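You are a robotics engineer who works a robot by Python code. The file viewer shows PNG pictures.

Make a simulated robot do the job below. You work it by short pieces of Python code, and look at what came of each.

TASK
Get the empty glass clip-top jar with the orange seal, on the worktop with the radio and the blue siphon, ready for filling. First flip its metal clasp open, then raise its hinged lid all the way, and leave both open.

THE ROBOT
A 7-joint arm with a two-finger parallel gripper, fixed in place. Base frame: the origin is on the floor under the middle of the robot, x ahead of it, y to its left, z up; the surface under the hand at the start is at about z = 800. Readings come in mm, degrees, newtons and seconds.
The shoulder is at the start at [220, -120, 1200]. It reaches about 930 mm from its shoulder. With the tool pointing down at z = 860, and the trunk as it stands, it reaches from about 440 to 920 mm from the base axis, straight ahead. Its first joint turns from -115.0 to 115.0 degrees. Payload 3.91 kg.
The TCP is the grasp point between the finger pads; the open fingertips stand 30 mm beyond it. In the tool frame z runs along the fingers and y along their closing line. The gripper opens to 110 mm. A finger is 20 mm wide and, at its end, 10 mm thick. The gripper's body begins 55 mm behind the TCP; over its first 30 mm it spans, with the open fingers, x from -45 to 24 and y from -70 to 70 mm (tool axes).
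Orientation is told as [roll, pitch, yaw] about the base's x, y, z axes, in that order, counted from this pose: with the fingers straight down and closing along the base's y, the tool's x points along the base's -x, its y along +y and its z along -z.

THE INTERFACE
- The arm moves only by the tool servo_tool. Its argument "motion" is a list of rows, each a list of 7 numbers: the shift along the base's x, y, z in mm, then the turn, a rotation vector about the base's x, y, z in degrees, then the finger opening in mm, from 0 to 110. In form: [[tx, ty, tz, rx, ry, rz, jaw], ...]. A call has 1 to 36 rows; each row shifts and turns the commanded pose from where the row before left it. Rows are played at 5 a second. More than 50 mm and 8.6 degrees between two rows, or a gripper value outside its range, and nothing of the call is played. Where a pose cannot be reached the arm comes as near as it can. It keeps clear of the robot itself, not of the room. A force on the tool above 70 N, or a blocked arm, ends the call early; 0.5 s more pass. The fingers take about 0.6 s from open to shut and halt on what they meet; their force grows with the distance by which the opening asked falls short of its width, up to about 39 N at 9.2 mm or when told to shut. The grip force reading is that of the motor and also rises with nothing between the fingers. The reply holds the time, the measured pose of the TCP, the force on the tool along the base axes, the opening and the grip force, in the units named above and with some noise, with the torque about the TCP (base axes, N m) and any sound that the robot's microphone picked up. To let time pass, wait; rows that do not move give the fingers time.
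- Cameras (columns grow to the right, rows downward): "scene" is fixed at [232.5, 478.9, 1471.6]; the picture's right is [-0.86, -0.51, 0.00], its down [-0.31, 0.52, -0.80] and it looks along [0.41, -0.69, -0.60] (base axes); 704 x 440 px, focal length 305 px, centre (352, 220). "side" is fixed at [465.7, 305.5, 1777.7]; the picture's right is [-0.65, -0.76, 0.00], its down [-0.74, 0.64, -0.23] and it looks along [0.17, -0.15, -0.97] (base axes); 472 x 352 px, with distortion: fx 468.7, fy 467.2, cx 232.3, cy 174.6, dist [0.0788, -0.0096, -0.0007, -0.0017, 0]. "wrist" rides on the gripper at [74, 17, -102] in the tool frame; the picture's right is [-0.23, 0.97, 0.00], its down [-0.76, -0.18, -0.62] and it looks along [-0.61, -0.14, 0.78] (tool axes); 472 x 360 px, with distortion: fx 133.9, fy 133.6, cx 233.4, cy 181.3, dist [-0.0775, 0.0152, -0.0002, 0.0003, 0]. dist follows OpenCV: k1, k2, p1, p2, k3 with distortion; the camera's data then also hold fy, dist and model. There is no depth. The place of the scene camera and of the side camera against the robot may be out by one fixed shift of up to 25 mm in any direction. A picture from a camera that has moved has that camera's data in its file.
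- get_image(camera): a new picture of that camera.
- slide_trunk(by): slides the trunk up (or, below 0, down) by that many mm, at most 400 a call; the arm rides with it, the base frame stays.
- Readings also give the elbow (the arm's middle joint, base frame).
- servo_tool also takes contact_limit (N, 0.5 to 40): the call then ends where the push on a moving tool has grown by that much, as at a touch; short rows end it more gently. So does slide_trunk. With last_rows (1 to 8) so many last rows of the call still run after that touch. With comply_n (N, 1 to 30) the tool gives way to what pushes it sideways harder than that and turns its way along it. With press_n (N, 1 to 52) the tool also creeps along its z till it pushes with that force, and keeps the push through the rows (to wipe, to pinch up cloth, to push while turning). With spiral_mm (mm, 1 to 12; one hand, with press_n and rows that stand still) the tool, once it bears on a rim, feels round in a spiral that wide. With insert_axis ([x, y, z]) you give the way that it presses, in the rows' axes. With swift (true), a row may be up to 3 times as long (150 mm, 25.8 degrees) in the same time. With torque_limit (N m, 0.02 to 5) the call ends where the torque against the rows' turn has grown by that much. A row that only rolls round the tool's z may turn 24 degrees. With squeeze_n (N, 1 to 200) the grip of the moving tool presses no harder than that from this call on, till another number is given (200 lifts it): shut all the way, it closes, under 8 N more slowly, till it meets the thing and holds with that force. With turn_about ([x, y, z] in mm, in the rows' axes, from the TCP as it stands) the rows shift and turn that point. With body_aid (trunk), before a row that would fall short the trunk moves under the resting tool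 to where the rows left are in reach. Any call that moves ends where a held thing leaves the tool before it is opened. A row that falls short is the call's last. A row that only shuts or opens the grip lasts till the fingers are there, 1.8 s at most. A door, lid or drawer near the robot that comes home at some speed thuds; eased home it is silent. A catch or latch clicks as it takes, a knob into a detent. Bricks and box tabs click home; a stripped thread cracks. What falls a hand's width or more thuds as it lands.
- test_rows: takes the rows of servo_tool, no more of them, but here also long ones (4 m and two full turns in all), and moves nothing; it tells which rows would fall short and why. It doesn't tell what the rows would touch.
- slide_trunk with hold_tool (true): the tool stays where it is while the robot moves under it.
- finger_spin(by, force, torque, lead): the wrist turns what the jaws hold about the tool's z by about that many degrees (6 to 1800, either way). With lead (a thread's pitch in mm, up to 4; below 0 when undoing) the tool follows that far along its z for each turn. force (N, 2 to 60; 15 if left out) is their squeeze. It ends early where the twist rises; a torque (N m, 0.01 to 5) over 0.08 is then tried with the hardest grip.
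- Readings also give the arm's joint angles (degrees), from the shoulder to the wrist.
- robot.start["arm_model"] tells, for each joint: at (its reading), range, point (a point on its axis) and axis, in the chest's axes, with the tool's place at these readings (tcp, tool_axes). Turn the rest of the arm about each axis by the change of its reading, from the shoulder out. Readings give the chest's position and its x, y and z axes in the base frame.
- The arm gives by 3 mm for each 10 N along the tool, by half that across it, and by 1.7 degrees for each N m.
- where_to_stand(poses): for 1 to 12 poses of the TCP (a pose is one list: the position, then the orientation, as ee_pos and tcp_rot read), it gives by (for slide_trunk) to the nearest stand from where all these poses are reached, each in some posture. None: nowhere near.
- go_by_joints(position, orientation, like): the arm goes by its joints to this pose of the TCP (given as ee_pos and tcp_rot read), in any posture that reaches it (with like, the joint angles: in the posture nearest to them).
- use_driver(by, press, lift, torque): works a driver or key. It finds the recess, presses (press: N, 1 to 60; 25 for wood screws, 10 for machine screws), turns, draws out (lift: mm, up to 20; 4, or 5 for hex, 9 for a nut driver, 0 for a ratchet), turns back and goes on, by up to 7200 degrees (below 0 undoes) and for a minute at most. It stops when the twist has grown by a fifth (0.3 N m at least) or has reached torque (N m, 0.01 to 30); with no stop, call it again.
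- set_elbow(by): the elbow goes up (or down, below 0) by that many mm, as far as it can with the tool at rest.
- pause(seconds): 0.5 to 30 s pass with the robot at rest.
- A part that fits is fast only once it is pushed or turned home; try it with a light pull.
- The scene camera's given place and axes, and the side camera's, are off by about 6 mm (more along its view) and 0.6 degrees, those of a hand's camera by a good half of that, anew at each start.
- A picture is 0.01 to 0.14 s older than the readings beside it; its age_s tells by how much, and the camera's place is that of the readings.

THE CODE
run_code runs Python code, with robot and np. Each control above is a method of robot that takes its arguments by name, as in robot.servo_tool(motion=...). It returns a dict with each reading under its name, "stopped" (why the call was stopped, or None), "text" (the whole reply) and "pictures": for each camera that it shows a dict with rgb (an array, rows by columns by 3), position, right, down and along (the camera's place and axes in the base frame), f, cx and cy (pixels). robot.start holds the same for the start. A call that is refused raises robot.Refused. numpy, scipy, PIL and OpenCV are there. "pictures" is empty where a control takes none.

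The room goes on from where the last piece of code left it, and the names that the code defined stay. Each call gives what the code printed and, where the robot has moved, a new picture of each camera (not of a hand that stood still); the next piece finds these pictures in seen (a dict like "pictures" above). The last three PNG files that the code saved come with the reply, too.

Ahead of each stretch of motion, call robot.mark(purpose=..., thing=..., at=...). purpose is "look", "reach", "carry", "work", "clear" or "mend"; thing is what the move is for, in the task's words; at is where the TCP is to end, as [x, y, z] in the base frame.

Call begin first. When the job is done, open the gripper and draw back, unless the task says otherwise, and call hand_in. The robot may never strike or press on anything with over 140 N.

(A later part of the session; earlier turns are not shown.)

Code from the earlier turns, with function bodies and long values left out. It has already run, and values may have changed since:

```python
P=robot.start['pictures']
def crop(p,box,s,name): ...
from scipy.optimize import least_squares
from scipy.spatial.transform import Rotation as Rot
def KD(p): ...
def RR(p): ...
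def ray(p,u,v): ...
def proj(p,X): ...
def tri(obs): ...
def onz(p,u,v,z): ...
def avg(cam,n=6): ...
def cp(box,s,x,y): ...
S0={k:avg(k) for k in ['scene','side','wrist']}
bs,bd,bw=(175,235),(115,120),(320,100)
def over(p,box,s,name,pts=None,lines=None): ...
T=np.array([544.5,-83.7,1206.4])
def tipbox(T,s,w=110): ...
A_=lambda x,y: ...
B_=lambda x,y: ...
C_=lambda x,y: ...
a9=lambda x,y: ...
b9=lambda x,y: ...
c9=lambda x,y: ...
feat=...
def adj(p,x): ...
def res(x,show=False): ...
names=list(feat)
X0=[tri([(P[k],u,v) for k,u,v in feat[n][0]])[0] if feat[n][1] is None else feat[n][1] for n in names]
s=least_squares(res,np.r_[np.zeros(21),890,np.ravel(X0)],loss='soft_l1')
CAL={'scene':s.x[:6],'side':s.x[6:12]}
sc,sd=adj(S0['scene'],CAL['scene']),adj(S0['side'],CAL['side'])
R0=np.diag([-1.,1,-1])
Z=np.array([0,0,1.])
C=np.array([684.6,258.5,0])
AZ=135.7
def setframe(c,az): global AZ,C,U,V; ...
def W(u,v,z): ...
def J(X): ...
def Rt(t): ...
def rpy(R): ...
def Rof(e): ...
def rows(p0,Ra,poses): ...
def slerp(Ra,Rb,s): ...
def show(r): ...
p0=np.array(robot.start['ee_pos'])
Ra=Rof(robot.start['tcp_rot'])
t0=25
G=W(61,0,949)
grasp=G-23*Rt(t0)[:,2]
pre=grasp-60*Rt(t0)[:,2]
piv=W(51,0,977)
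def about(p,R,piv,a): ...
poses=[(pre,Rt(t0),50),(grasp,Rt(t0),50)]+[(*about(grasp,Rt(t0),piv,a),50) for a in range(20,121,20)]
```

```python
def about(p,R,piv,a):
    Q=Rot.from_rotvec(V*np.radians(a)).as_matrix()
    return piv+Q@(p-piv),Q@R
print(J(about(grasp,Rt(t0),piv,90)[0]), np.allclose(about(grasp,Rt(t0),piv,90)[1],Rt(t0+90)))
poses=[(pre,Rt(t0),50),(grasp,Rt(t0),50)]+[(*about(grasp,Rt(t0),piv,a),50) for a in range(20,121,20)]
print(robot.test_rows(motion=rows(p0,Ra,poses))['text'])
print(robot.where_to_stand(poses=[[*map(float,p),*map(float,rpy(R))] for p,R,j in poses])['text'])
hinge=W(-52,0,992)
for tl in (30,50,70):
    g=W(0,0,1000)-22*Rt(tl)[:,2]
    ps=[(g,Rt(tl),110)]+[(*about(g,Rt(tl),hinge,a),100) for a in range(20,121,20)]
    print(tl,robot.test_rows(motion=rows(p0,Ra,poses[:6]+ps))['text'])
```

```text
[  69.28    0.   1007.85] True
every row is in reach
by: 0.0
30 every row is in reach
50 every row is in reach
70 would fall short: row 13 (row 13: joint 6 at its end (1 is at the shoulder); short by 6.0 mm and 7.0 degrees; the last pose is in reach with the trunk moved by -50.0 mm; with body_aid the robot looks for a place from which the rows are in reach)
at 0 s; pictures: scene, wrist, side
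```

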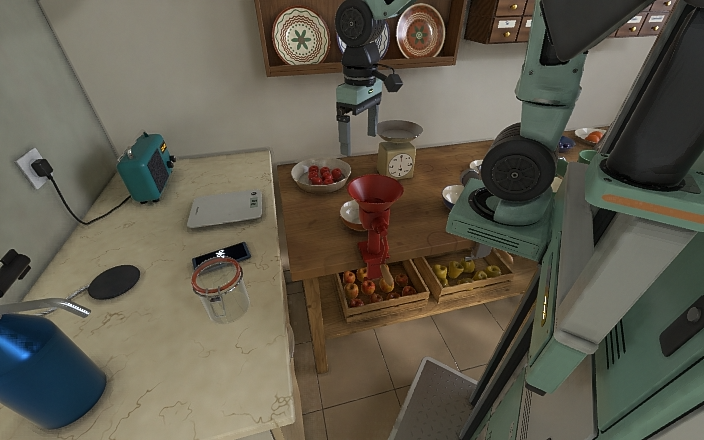

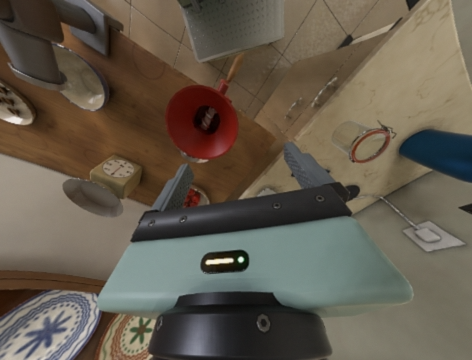

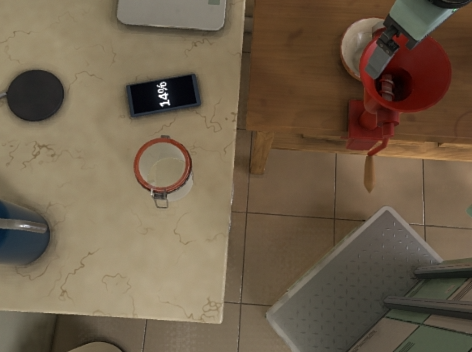

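```python
ctrl=W(150,-110,1060)
def path(s): return (1-s)**2*p0+2*s*(1-s)*ctrl+s*s*pre, slerp(Ra,Rt(t0),min(1,s/0.95)), 110-(110-44)*min(1,s/0.6)
ss=[0.015,0.05,0.1,0.155,0.215,0.28,0.35,0.42,0.49,0.55,0.595,0.62]
ps=[path(s) for s in ss]
m=rows(p0,Ra,ps)
print([ (round(np.linalg.norm(x[:3])),round(np.linalg.norm(x[3:6]),1)) for x in m])
robot.mark(purpose='reach',thing='metal clasp of the clip-top jar',at=[float(x) for x in grasp])
r=robot.servo_tool(motion=m);show(r);print(r['text'])
cp_,cR=ps[-1][:2]
w1=avg('wrist');print(J(w1['position']))
u,v=proj(w1,W(20,0,960))[0];u,v=int(u),int(v)
over(w1,(u-55,v-55,u+55,v+55),9,'a.png',[W(0,0,991.6),W(51,0,976.5),W(64.3,0,939.7)])
```

```text
[(12, np.float64(1.2)), (27, np.float64(2.9)), (38, np.float64(4.1)), (39, np.float64(4.5)), (41, np.float64(4.9)), (42, np.float64(5.3)), (42, np.float64(5.7)), (39, np.float64(5.7)), (36, np.float64(5.7)), (29, np.float64(4.9)), (20, np.float64(3.7)), (11, np.float64(2.0))]
stop None | tcp [ 100.1  -101.46 1051.7 ] tip [  79.95  -98.4  1029.69] t 47.5 F(u,v,z) [ 0.15 -0.56 -1.  ] Tq [-0.01  0.01  0.01] grip 44.0 0.1
clock: 4.1
ee_pos: [542.1, 255.8, 1051.7]
tcp_rot: [-7.9, -42.2, -24.0]
ft_force: [-0.5, -0.3, -1.0]
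torque: [0.01, 0.0, 0.01]
grip_width: 44.0
grip_force: 0.1
joint angles: [-57.0, 41.9, 11.6, 104.5, -58.4, 63.2, 135.2]
elbow: [367.3, 121.5, 1457.0]
joints allow a turn about the tool's z of: [40.0, -310.0]
trunk travel left (down, up): [-775.0, 215.0]
chest position: [221.7, 0.2, 1199.2]
chest axes: [[1.0, 0.0, -0.0008], [0.0, 1.0, -0.0002], [0.0008, 0.0002, 1.0]]
[ 224.31 -115.36 1075.3 ]
at 4 s; pictures: scene, wrist, side, a.png
```

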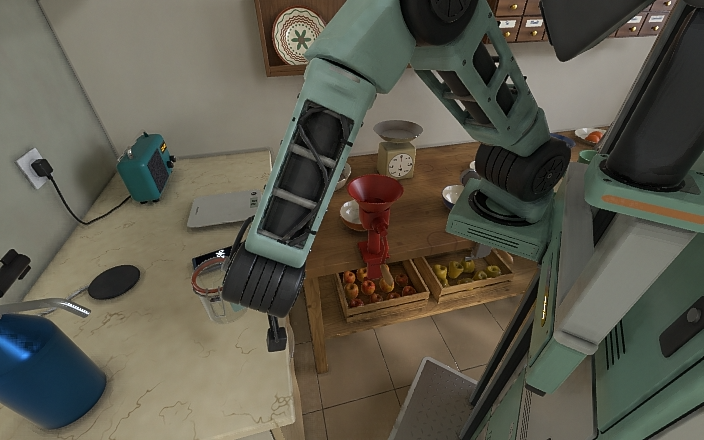

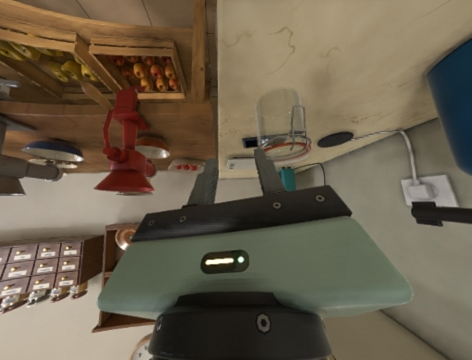

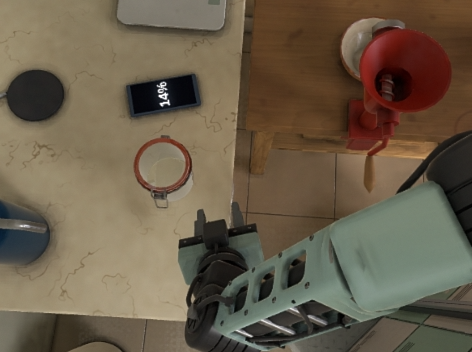

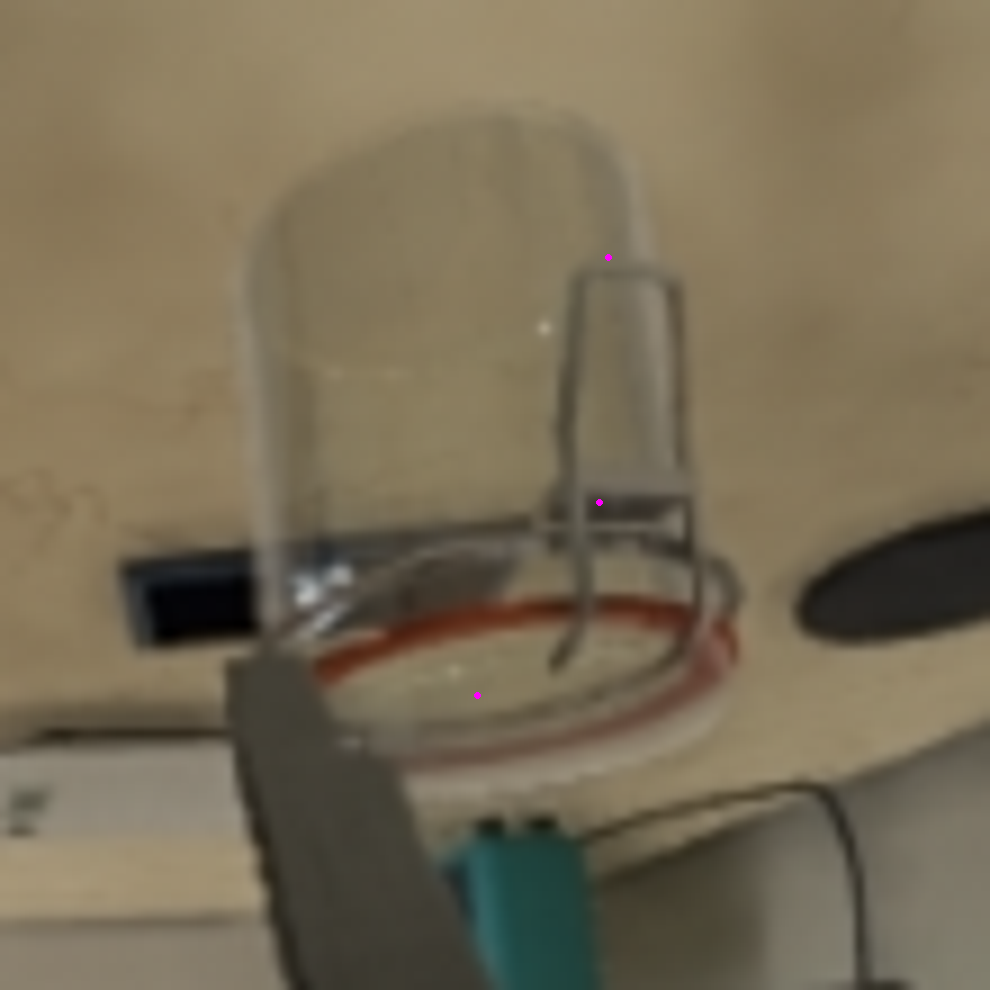

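```python
box1=(u-55,v-55)
ss=[0.64,0.68,0.73,0.79,0.85,0.91,0.96,0.99,1.0]
ps=[path(s) for s in ss]
m=rows(cp_,cR,ps)
tst=robot.test_rows(motion=rows(cp_,cR,ps+poses[1:]))['text'];print(tst)
if 'every row' in tst:
    r=robot.servo_tool(motion=m);show(r);print(r['text'])
    cp_,cR=ps[-1][:2]
    w2=avg('wrist');print(J(w2['position']))
    u,v=proj(w2,W(40,0,960))[0];u,v=int(u),int(v);box2=(u-60,v-55)
    over(w2,(u-60,v-55,u+60,v+65),8,'a.png',[W(0,0,991.6),W(51,0,976.5),W(64.3,0,939.7)])
    sd2=adj(avg('side'),CAL['side'])
    over(sd2,(110,120,230,280),7,'b.png',[W(0,0,991.6),W(51,0,976.5),W(64.3,0,939.7)])
```

```text
every row is in reach
stop None | tcp [135.69   1.16 982.8 ] tip [108.54   1.16 970.03] t 25.2 F(u,v,z) [ 0.43 -0.14  0.3 ] Tq [-0.01 -0.01 -0.03] grip 44.0 0.2
clock: 6.4
ee_pos: [588.3, 354.1, 982.8]
tcp_rot: [-0.1, -64.8, -44.2]
ft_force: [-0.4, 0.2, 0.3]
torque: [0.0, -0.02, -0.03]
grip_width: 44.0
grip_force: 0.2
joint angles: [-67.5, 72.7, 2.6, 60.9, -58.6, 88.9, 138.9]
elbow: [364.6, 226.5, 1277.1]
joints allow a turn about the tool's z of: [80.0, -310.0]
trunk travel left (down, up): [-775.0, 215.0]
chest position: [221.7, 0.5, 1199.0]
chest axes: [[1.0, 0.0, -0.0008], [0.0, 1.0, -0.0004], [0.0008, 0.0004, 1.0]]
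[260.57  19.02 958.8 ]
at 6 s; pictures: scene, wrist, side, a.png, b.png
```

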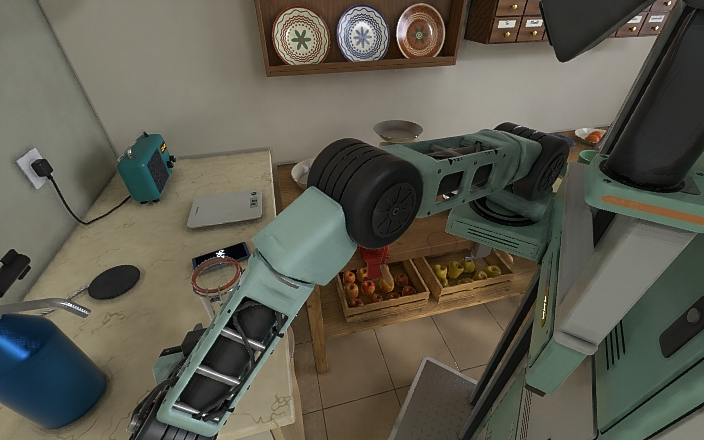

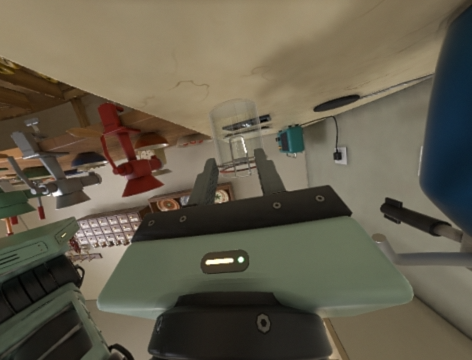

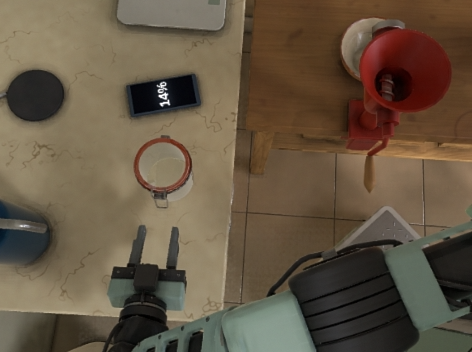

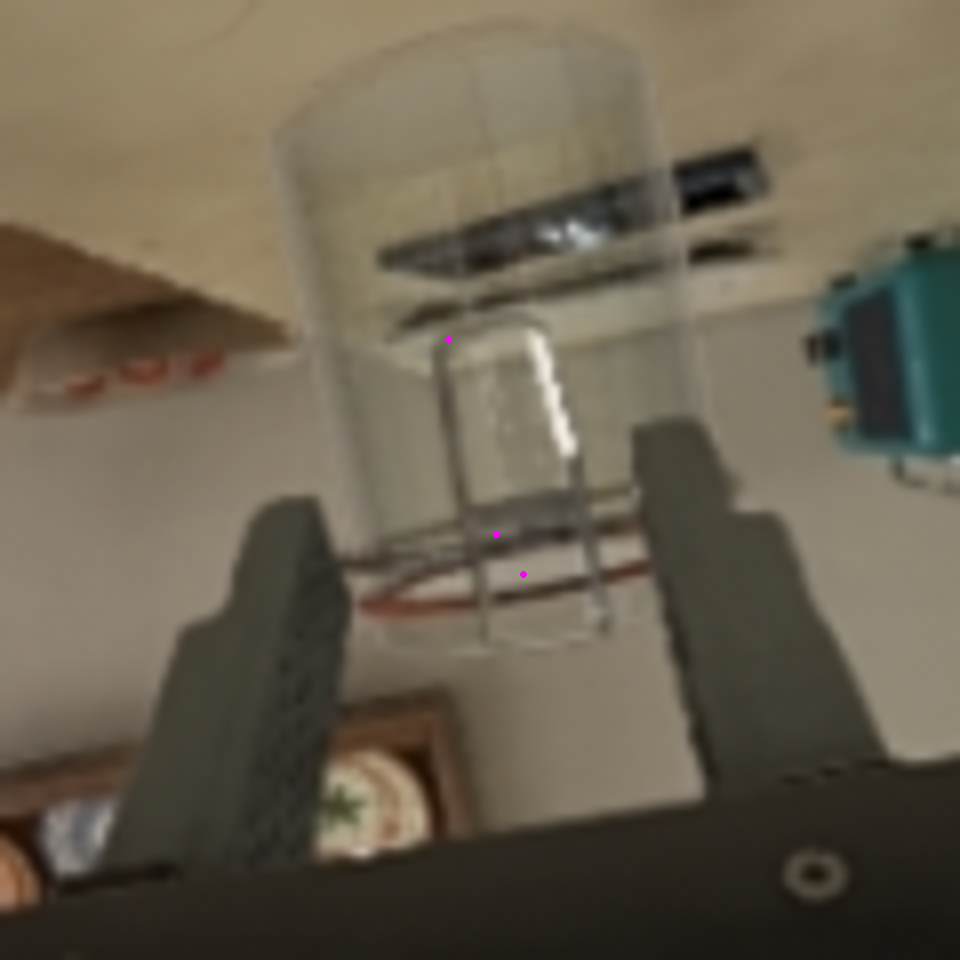

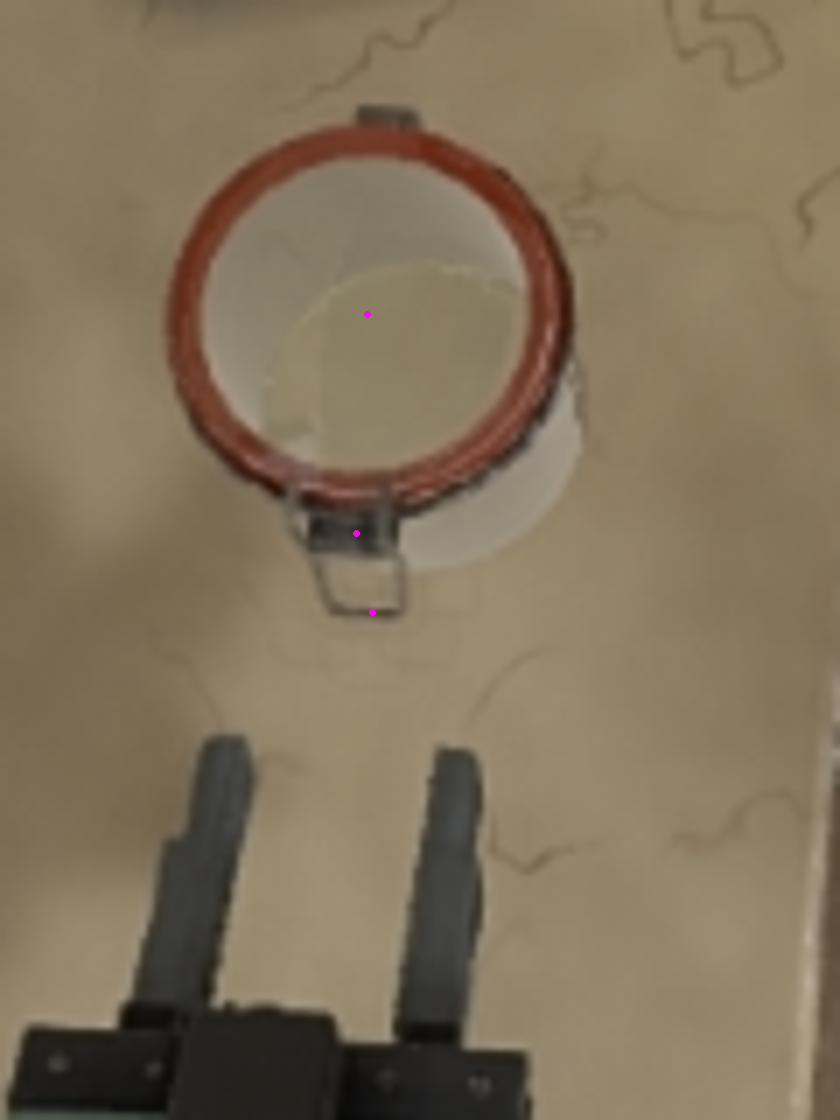

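```python
r2=r
T2=np.array(r['ee_pos']);RT2=Rof(r['tcp_rot'])
def wadj(p,x):
    # correction in the camera's own axes
    M=RR(p).T;q=dict(p);q['position']=np.array(p['position'])+M@x[:3]
    R=Rot.from_rotvec(M@np.radians(x[3:6])).as_matrix()
    for k in['right','down','along']:q[k]=R@np.array(p[k])
    return q
W1=lambda x,y:('w1',*cp(box1,9,x,y)); W2=lambda x,y:('w2',*cp(box2,8,x,y)); D2=lambda x,y:('side',*cp((110,120),7,x,y))
f2={k:v for k,v in feat.items() if k not in('leverend','basecorner','plate')}
f2['w_vein3']=([feat['w_vein3'][0][0],feat['w_vein3'][0][2]],None)
f2.update({
'endP':([a9(372,737),b9(385,788),W1(677,277),W2(535,316)],None),
'endM':([a9(455,722),b9(475,790),W1(580,273),W2(438,343)],None),
'hookP':([b9(330,672),c9(690,305),W2(607,628)],None),
'hookM':([b9(452,665),W1(580,632),W2(485,642)],None),
'htipP':([a9(287,483),b9(333,620),c9(652,345)],None),
'htipM':([a9(393,462),b9(452,622),W1(553,668)],None),
'plate':([a9(362,578),b9(410,685),c9(583,255),W1(625,500),W2(520,520)],None),
't1':([W2(317,496)],T2+RT2@[10,-22,30]),
't2':([W2(351,598)],T2+RT2@[-10,-22,30]),
't3':([W2(632,427)],T2+RT2@[10,22,30]),
't4':([D2(248,736)],T2+RT2@[-10,22,30]),
't5':([D2(437,746)],T2+RT2@[-10,-22,30]),
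})
f2['centre']=(feat['centre'][0]+[W1(508,688),W2(520,575)][:0],None)
WV={'wrist':P['wrist'],'w1':w1,'w2':w2}
def cams_(x):
    c={'scene':adj(P['scene'],x[0:6]),'side':adj(P['side'],x[6:12])}
    for k in WV:c[k]=wadj(WV[k],x[12:18])
    return c
def res2(x,show=False):
    sh=x[18:21];cams=cams_(x)
    r=list((x[0:3]-sh)/4)+list((x[6:9]-sh)/4)+list(sh/14)+list(x[3:6]/.4)+list(x[9:12]/.4)+list(x[12:15]/2)+list(x[15:18]/.3)
    for i,n in enumerate(f2):
        X=x[22+3*i:25+3*i]; e=[]
        for k,u,v in f2[n][0]: e+=list((proj(cams[k],X)[0]-[u,v])/.5)
        r+=e
        if f2[n][1] is not None:r+=list((X-f2[n][1])/.7)
        if n[:2]=='w_':r.append((X[2]-x[21])/.3)
        if n[:2]=='f_':r.append(X[2]/2)
        if show:print(n,J(X),np.array(e)*.5)
    return np.array(r)
c0=cams_(np.r_[s.x[:12],np.zeros(6)])
X0=[tri([(c0[k],u,v) for k,u,v in f2[n][0]])[0] if f2[n][1] is None else f2[n][1] for n in f2]
s2=least_squares(res2,np.r_[s.x[:12],np.zeros(6),s.x[18:22],np.ravel(X0)],loss='soft_l1')
res2(s2.x,True);print(s2.x[:22])
```

```text
centre [  0.56   3.37 991.54] [-0.03 -0.01  0.12  0.33 -0.08  0.71]
hinge [-50.35   2.71 992.4 ] [-0.04 -0.13  0.05 -0.23]
w_vein1 [149.71 138.75 880.33] [-0.66  0.22  0.57 -0.27 -0.26 -0.31]
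w_vein2 [100.42 -12.9  880.25] [-0.22 -0.55  0.09  0.4 ]
w_vein3 [121.47 -30.36 880.23] [ 0.2  -0.18  0.78  0.23]
w_vein4 [197.   109.61 880.31] [-0.04  0.24  0.13 -0.26]
w_vein5 [183.8   81.22 880.3 ] [0.23 0.18 0.01 0.09 0.08 0.96]
w_vein7 [-134.12 -112.92  880.31] [ 0.18  0.39 -0.08 -0.19]
w_vein8 [-50.72 260.29 880.28] [-0.05 -0.08  0.03  0.05]
phone1 [-216.59  -22.42  886.23] [-0.31  0.06  0.22 -0.02]
phone2 [-184.39   99.23  887.38] [ 0.05 -0.01 -0.04  0.01]
charger [-154.96  282.63  885.49] [ 0.15 -0.03 -0.13  0.04]
spout [ 128.75  144.91 1084.44] [ 0.62 -0.08 -1.06  0.16]
f_tile [ -83.05 -169.39   -0.28] [ 0.   -0.41 -0.1   0.36]
f_tile2 [ -78.3  -501.43    0.09] [ 0.17  0.07 -0.1  -0.11]
tipL [ -94.33 -296.71 1176.44] [ 0.33 -0.13 -0.04  0.21]
tipR [-177.16 -382.22 1176.52] [-0.11  0.16]
endP [ 64.3   13.27 939.39] [-0.64  0.12 -0.09 -0.95 -0.04 -1.1  -0.36  0.44]
endM [ 64.8   -4.82 940.04] [-0.44 -0.25  0.01 -0.41  0.11 -1.17 -0.3   0.24]
hookP [ 54.73  15.59 999.84] [-0.4   0.05 -0.11  0.01 -0.31  0.08]
hookM [ 51.9   -7.45 999.71] [ 0.11 -0.06 -0.3  -0.64  1.    0.54]
htipP [  44.04   14.77 1002.03] [-0.3   0.15  0.17 -0.69  0.09 -0.76]
htipM [  44.66   -7.75 1003.92] [ 0.   -0.36  0.34 -0.04  0.46 -0.19]
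plate [ 52.02   4.12 976.07] [ 0.68  0.27 -0.11  0.11  0.14  1.01 -0.47 -0.22  0.7   0.25]
t1 [112.83 -20.98 961.2 ] [ 0.05 -0.14]
t2 [104.32 -21.26 978.38] [0.4 0.3]
t3 [112.92  24.19 960.99] [-0.65  0.06]
t4 [103.9   23.51 979.15] [0.24 0.36]
t5 [103.9  -21.04 979.11] [-0.16  0.34]
[ -9.5    6.72 -11.95   0.55  -0.24   0.11 -10.88   1.69 -11.21  -0.33
  -0.13  -0.34  -2.58   1.56  -5.8   -0.17   0.13  -0.01  -9.85   3.95
 -11.22 880.29]
at 6 s; pictures: none, as the robot has not moved
```

```python
setframe(W(0.3,3.4,0),135.0)
CAL={'scene':s2.x[:6],'side':s2.x[6:12],'wrist':s2.x[12:18]}
def cal(p,k): return wadj(p,CAL[k]) if k=='wrist' else adj(p,CAL[k])
def look(k,n=5): return cal(avg(k,n),k)
def circ(r,z,u=0): return [W(u+r*np.cos(a),r*np.sin(a),z) for a in np.linspace(0,2*np.pi,49)]
def zoom(p,X,h,name,pts=None,lines=None,size=900):
    u,v=proj(p,X)[0];u,v=int(u),int(v);sc_=max(1,size//(2*h));b=(u-h,v-h,u+h,v+h)
    over(p,b,sc_,name,pts,lines);return b,sc_
lev=[W(52,11,977),W(64.5,9,939.7),W(64.5,-9,939.7),W(52,-11,977)]
LL=[circ(48,991.5),circ(46,880.3),lev]
zoom(cal(S0['wrist'],'wrist'),W(52,0,977),22,'a.png',[W(52,0,977),W(64.5,0,939.7),W(53,11,1000),W(53,-11,1000)])
zoom(cal(w1,'wrist'),W(20,0,950),50,'b.png',None,LL)
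zoom(cal(w2,'wrist'),W(20,0,950),50,'c.png',None,LL)
```

```text
at 6 s; pictures: a.png, b.png, c.png
```

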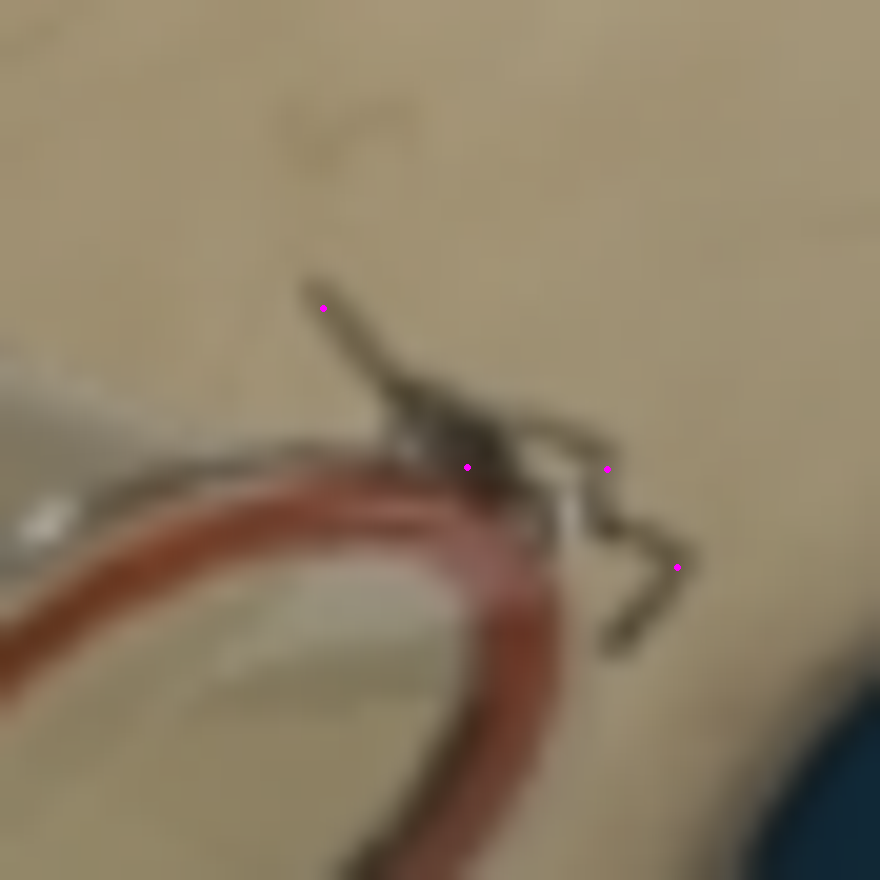

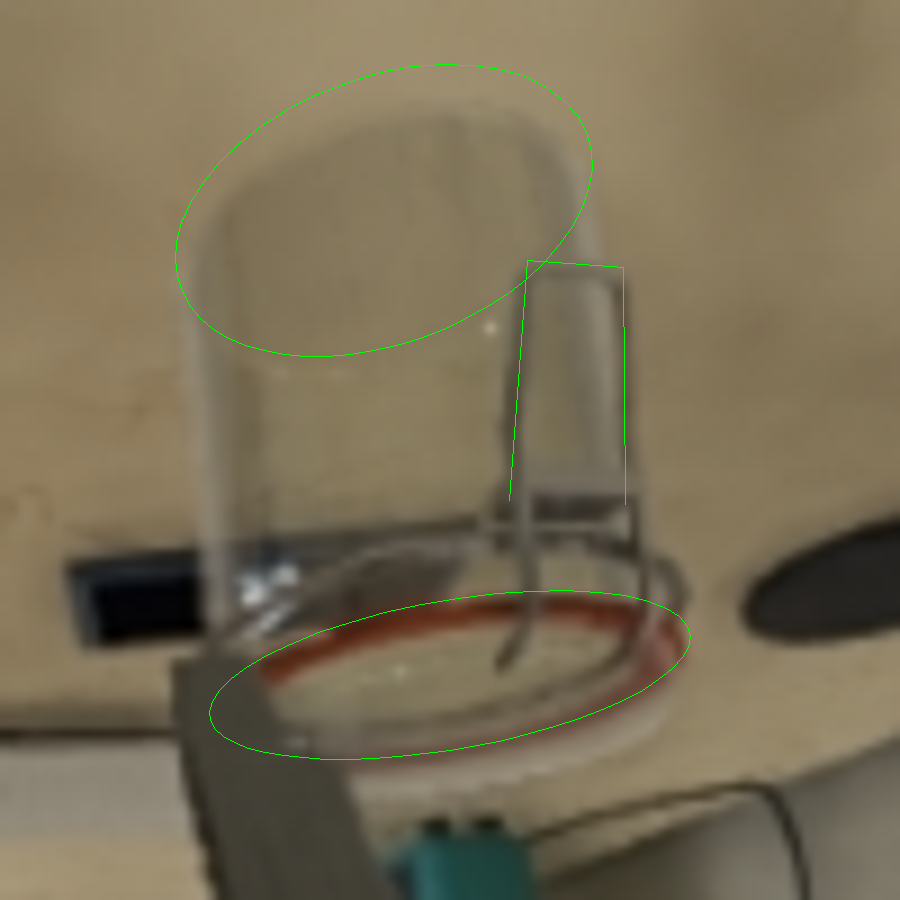

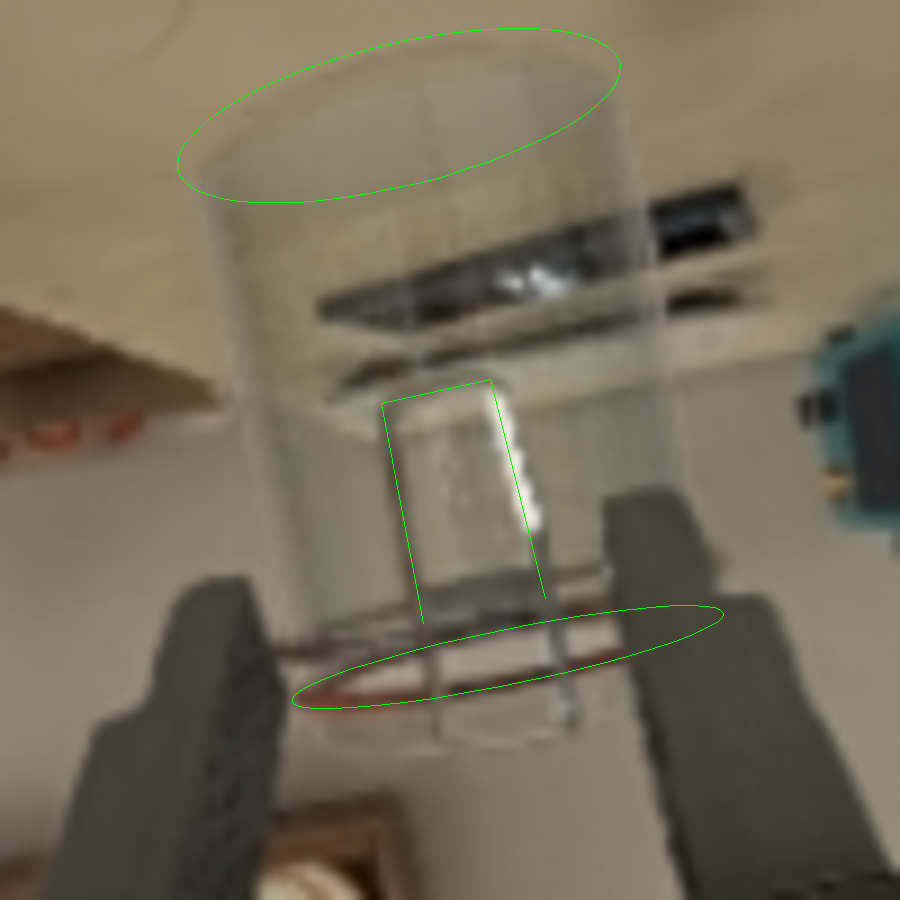

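```python
G=W(63,0.4,946.5); RG=Rt(t0); grasp=G-23*RG[:,2]
def line(pa,Ra_,pb,Rb,ja,jb,n,ease=True):
    out=[]
    for i in range(1,n+1):
        s=i/n; e=(3*s*s-2*s**3) if ease else s
        out.append((pa+(pb-pa)*e,slerp(Ra_,Rb,e),ja+(jb-ja)*e))
    return out
def go(ps,**kw):
    global cp_,cR,r
    r=robot.servo_tool(motion=rows(cp_,cR,ps),**kw);show(r)
    if r['stopped']: cp_,cR=np.array(r['ee_pos']),Rof(r['tcp_rot'])
    else: cp_,cR=ps[-1][:2]
    return r
cp_,cR=T2.copy(),RT2.copy()
robot.mark(purpose='reach',thing='metal clasp of the clip-top jar',at=[float(x) for x in grasp])
go(line(cp_,cR,grasp,RG,44,36,7));print(J(grasp))
w3=look('wrist');d3=look('side')
zoom(w3,W(55,0,955),45,'a.png',None,[lev])
zoom(d3,W(50,0,960),45,'b.png',None,[lev])
```

```text
stop None | tcp [ 85.64  -0.   958.1 ] tip [ 58.43   0.07 945.47] t 24.9 F(u,v,z) [-0.07 -0.07  0.4 ] Tq [ 0.01 -0.01  0.01] grip 35.9 0.0
[ 83.85   0.4  956.22]
at 9 s; pictures: scene, wrist, side, a.png, b.png
```

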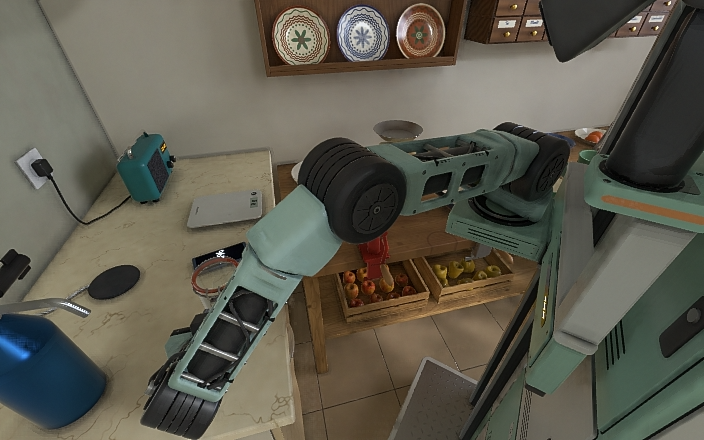

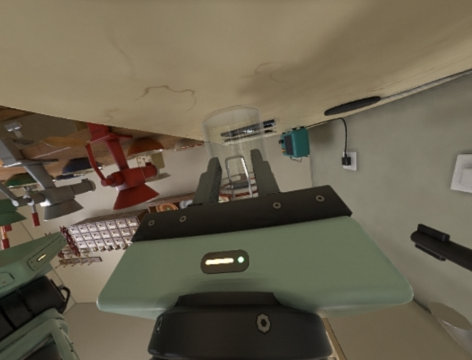

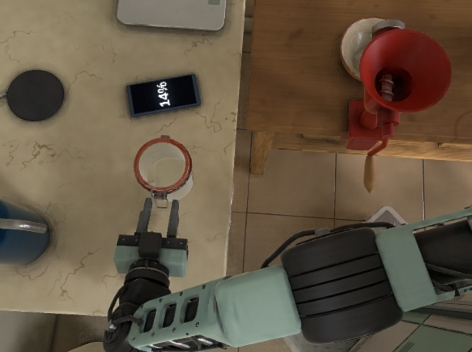

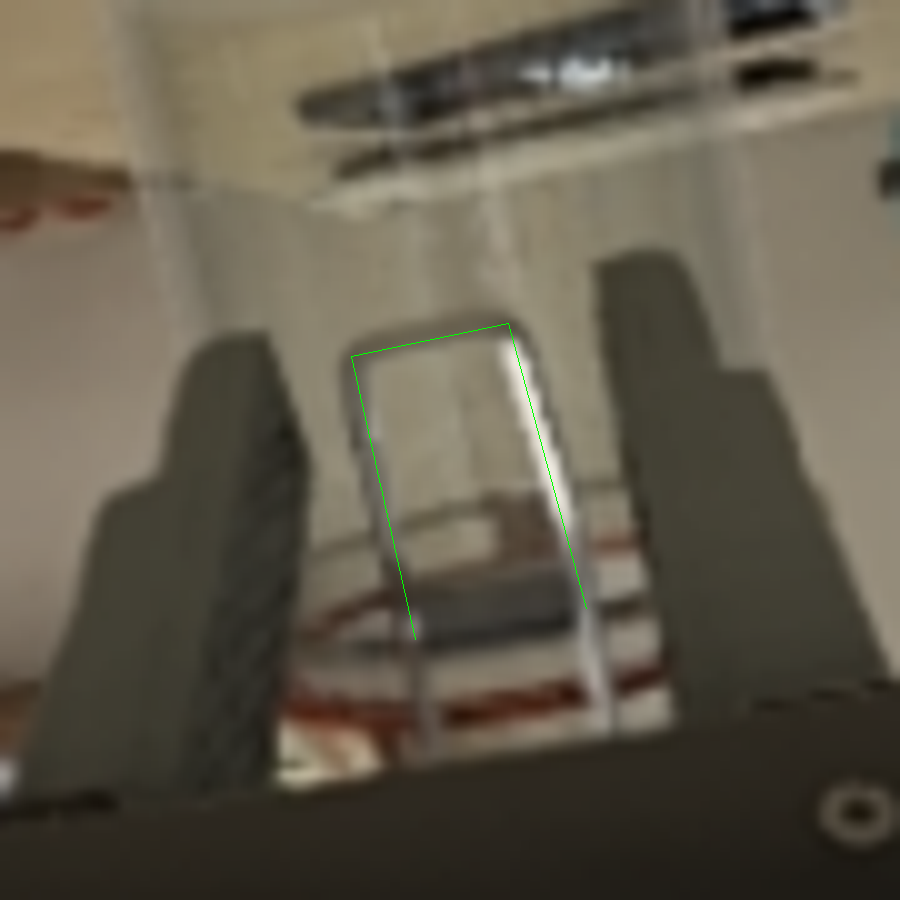

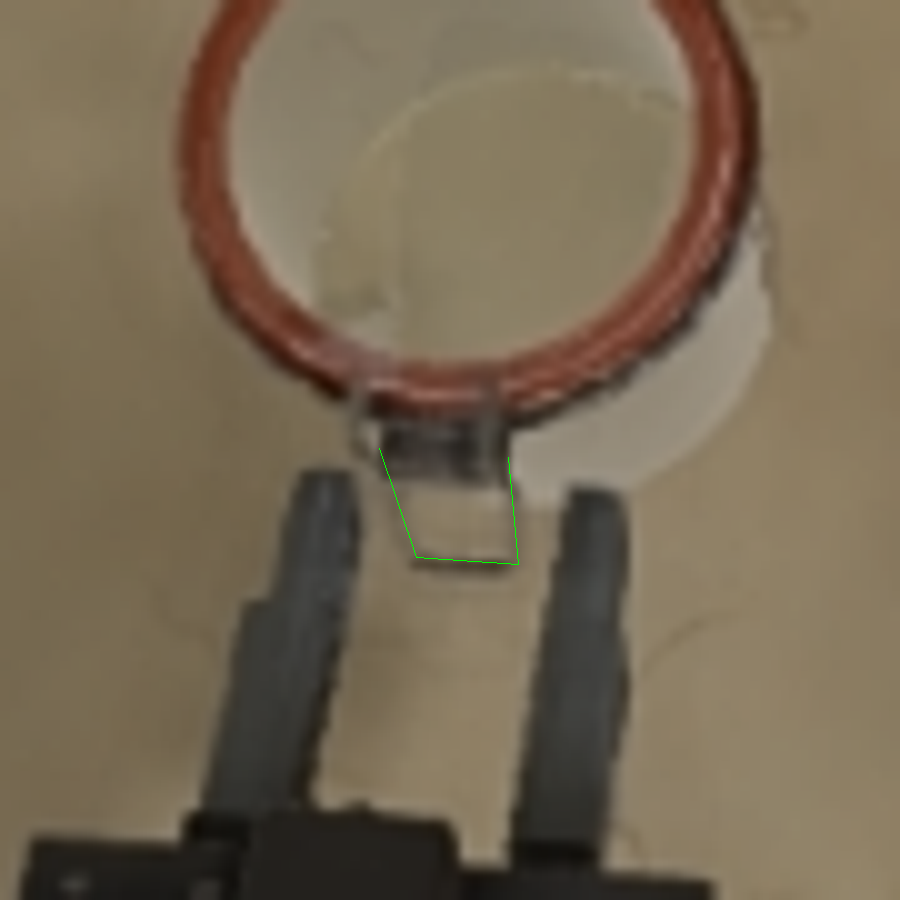

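```python
robot.mark(purpose='work',thing='metal clasp of the clip-top jar',at=[float(x) for x in grasp])
q=cp_+1.8*RG[:,2]+0.5*V
go([(q,cR,30),(q,cR,0),(q,cR,0),(q,cR,0)],squeeze_n=22);print(r['text'])
w4=look('wrist');d4=look('side')
zoom(w4,W(55,0,955),45,'a.png',None,[lev])
zoom(d4,W(30,0,960),50,'b.png',None,[lev,circ(48,991.5)])
```

```text
stop None | tcp [ 83.73   1.48 956.3 ] tip [ 56.52   1.55 943.67] t 24.9 F(u,v,z) [-0.49 -0.78  0.5 ] Tq [-0.06 -0.03  0.  ] grip 21.1 19.1
clock: 10.0
ee_pos: [628.6, 321.4, 956.3]
tcp_rot: [0.5, -65.1, -45.4]
ft_force: [-0.2, -0.9, 0.5]
mean force: [-0.35, 0.7, 0.04]
torque: [0.02, -0.06, 0.0]
grip_width: 21.1
grip_force: 19.1
joint angles: [-64.0, 74.1, 0.4, 63.3, -59.9, 83.8, 140.3]
elbow: [388.1, 219.4, 1267.2]
joints allow a turn about the tool's z of: [80.0, -310.0]
trunk travel left (down, up): [-775.0, 215.0]
chest position: [221.8, 0.5, 1199.0]
chest axes: [[1.0, 0.0, -0.0008], [0.0, 1.0, -0.0004], [0.0008, 0.0004, 1.0]]
at 10 s; pictures: scene, wrist, side, a.png, b.png
```

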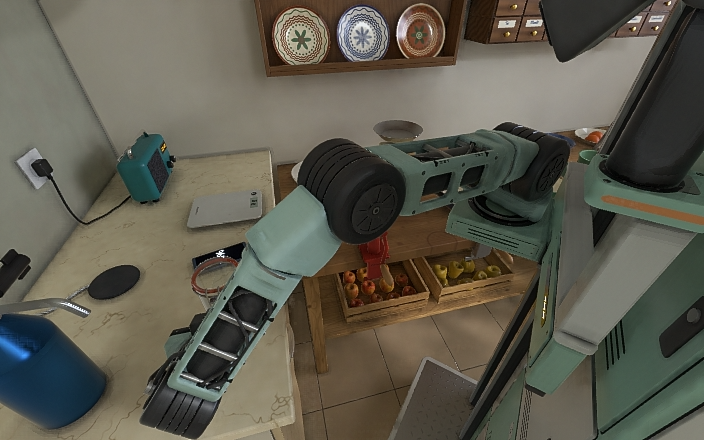

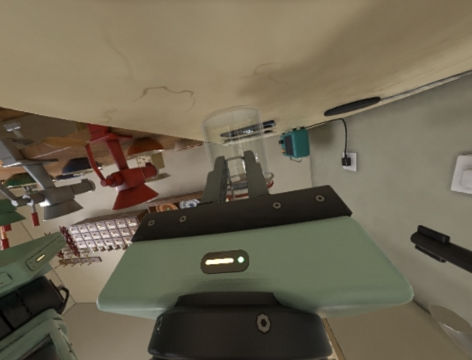

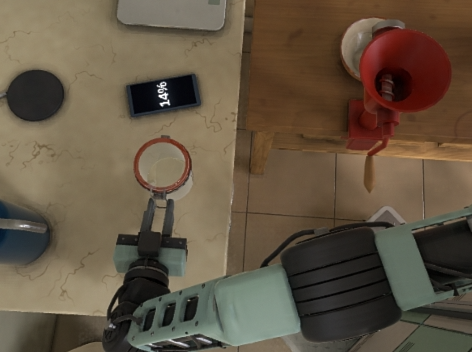

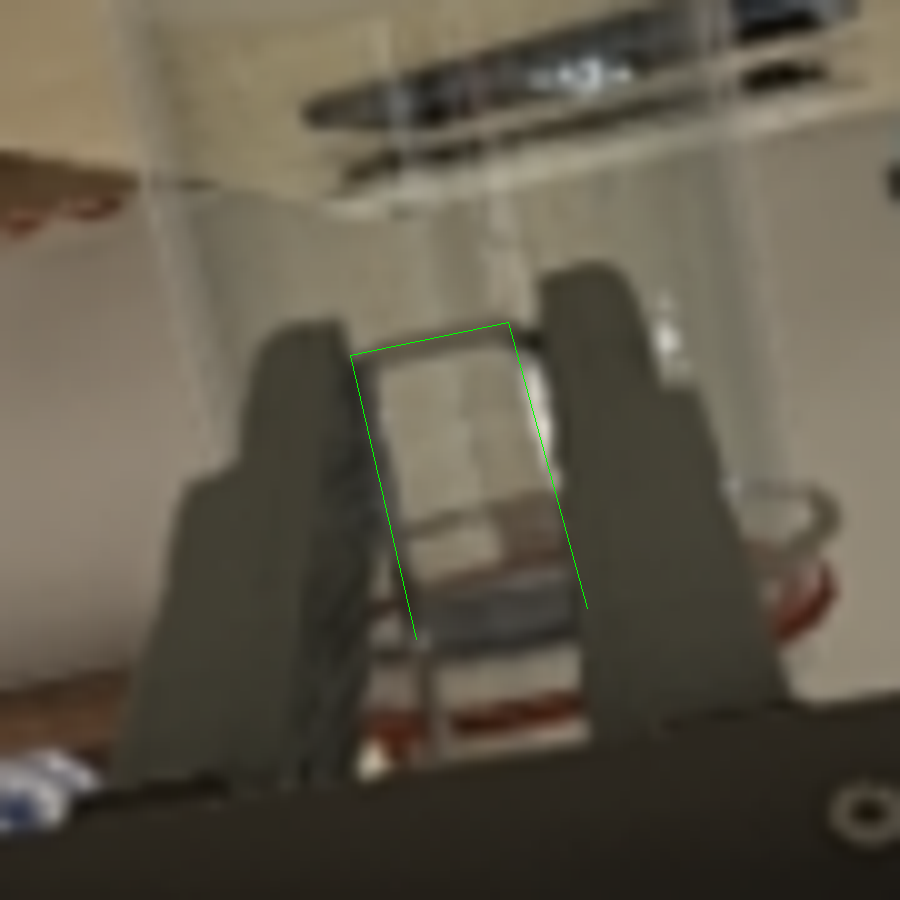

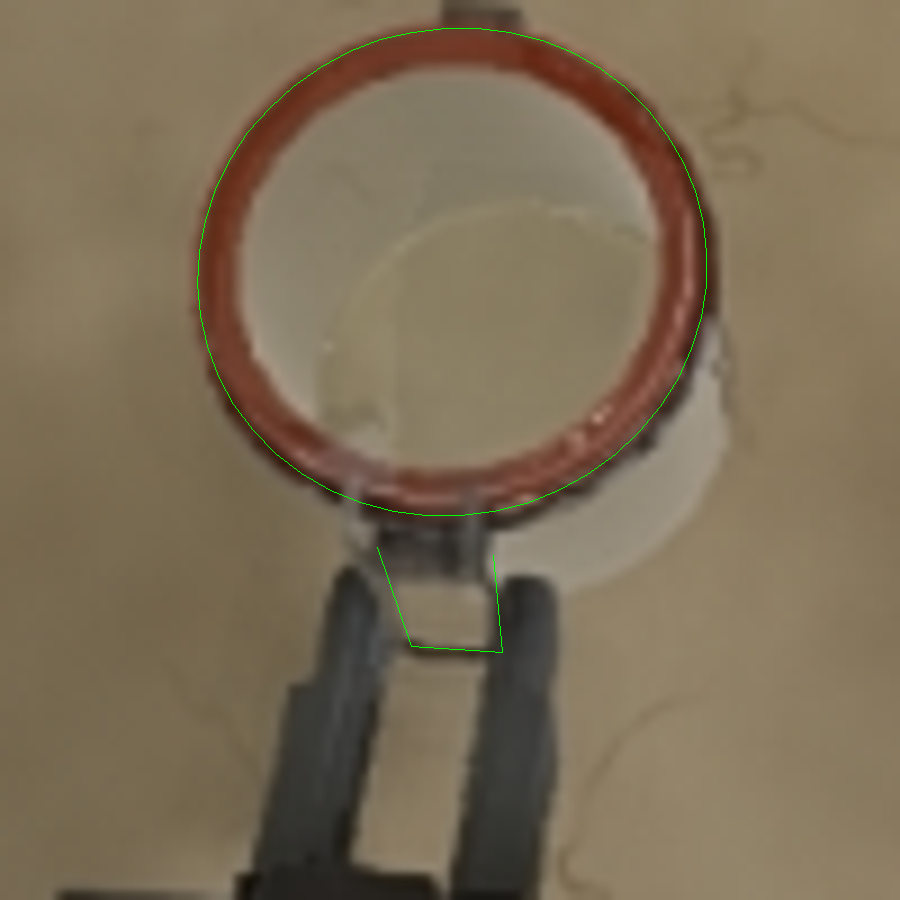

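```python
cp_,cR=np.array(r['ee_pos']),Rof(r['tcp_rot'])
gp,gR=cp_.copy(),cR.copy()
piv=W(52,0,977.5)
robot.mark(purpose='work',thing='metal clasp of the clip-top jar',at=[float(x) for x in about(gp,gR,piv,90)[0]])
go([(*about(gp,gR,piv,a),0) for a in [1.5,4,7.5,11.5,15.5,19.5,23.5,27.5,31,33.5,35,35,35]],contact_limit=12);print(r['text'])
def levat(a): return [about(p,np.eye(3),piv,a)[0] for p in lev]
w5=look('wrist');d5=look('side');s5=look('scene')
zoom(w5,W(50,0,960),50,'a.png',None,[levat(35),circ(48,991.5)])
zoom(d5,W(30,0,960),50,'b.png',None,[levat(35),circ(48,991.5)])
zoom(s5,W(30,0,960),50,'c.png',None,[levat(35),circ(48,991.5)])
```

```text
stop None | tcp [ 90.31  -0.71 979.4 ] tip [ 75.08  -0.76 953.55] t 59.5 F(u,v,z) [ 1.91 -1.63  1.8 ] Tq [ 0.02 -0.19 -0.04] grip 21.1 19.0
clock: 12.8
ee_pos: [622.4, 324.5, 979.4]
tcp_rot: [-0.1, -30.5, -45.0]
ft_force: [-2.5, 0.2, 1.8]
mean force: [-1.03, 0.97, 2.66]
torque: [-0.15, -0.12, -0.04]
grip_width: 21.1
grip_force: 19.0
joint angles: [-49.0, 59.4, 14.9, 76.0, -48.7, 64.0, 132.1]
elbow: [443.3, 147.5, 1360.2]
joints allow a turn about the tool's z of: [100.0, -310.0]
trunk travel left (down, up): [-775.0, 215.0]
chest position: [221.1, 0.6, 1198.7]
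chest axes: [[1.0, 0.0, -0.0008], [0.0, 1.0, -0.0003], [0.0008, 0.0003, 1.0]]
at 13 s; pictures: scene, wrist, side, a.png, b.png, c.png
```

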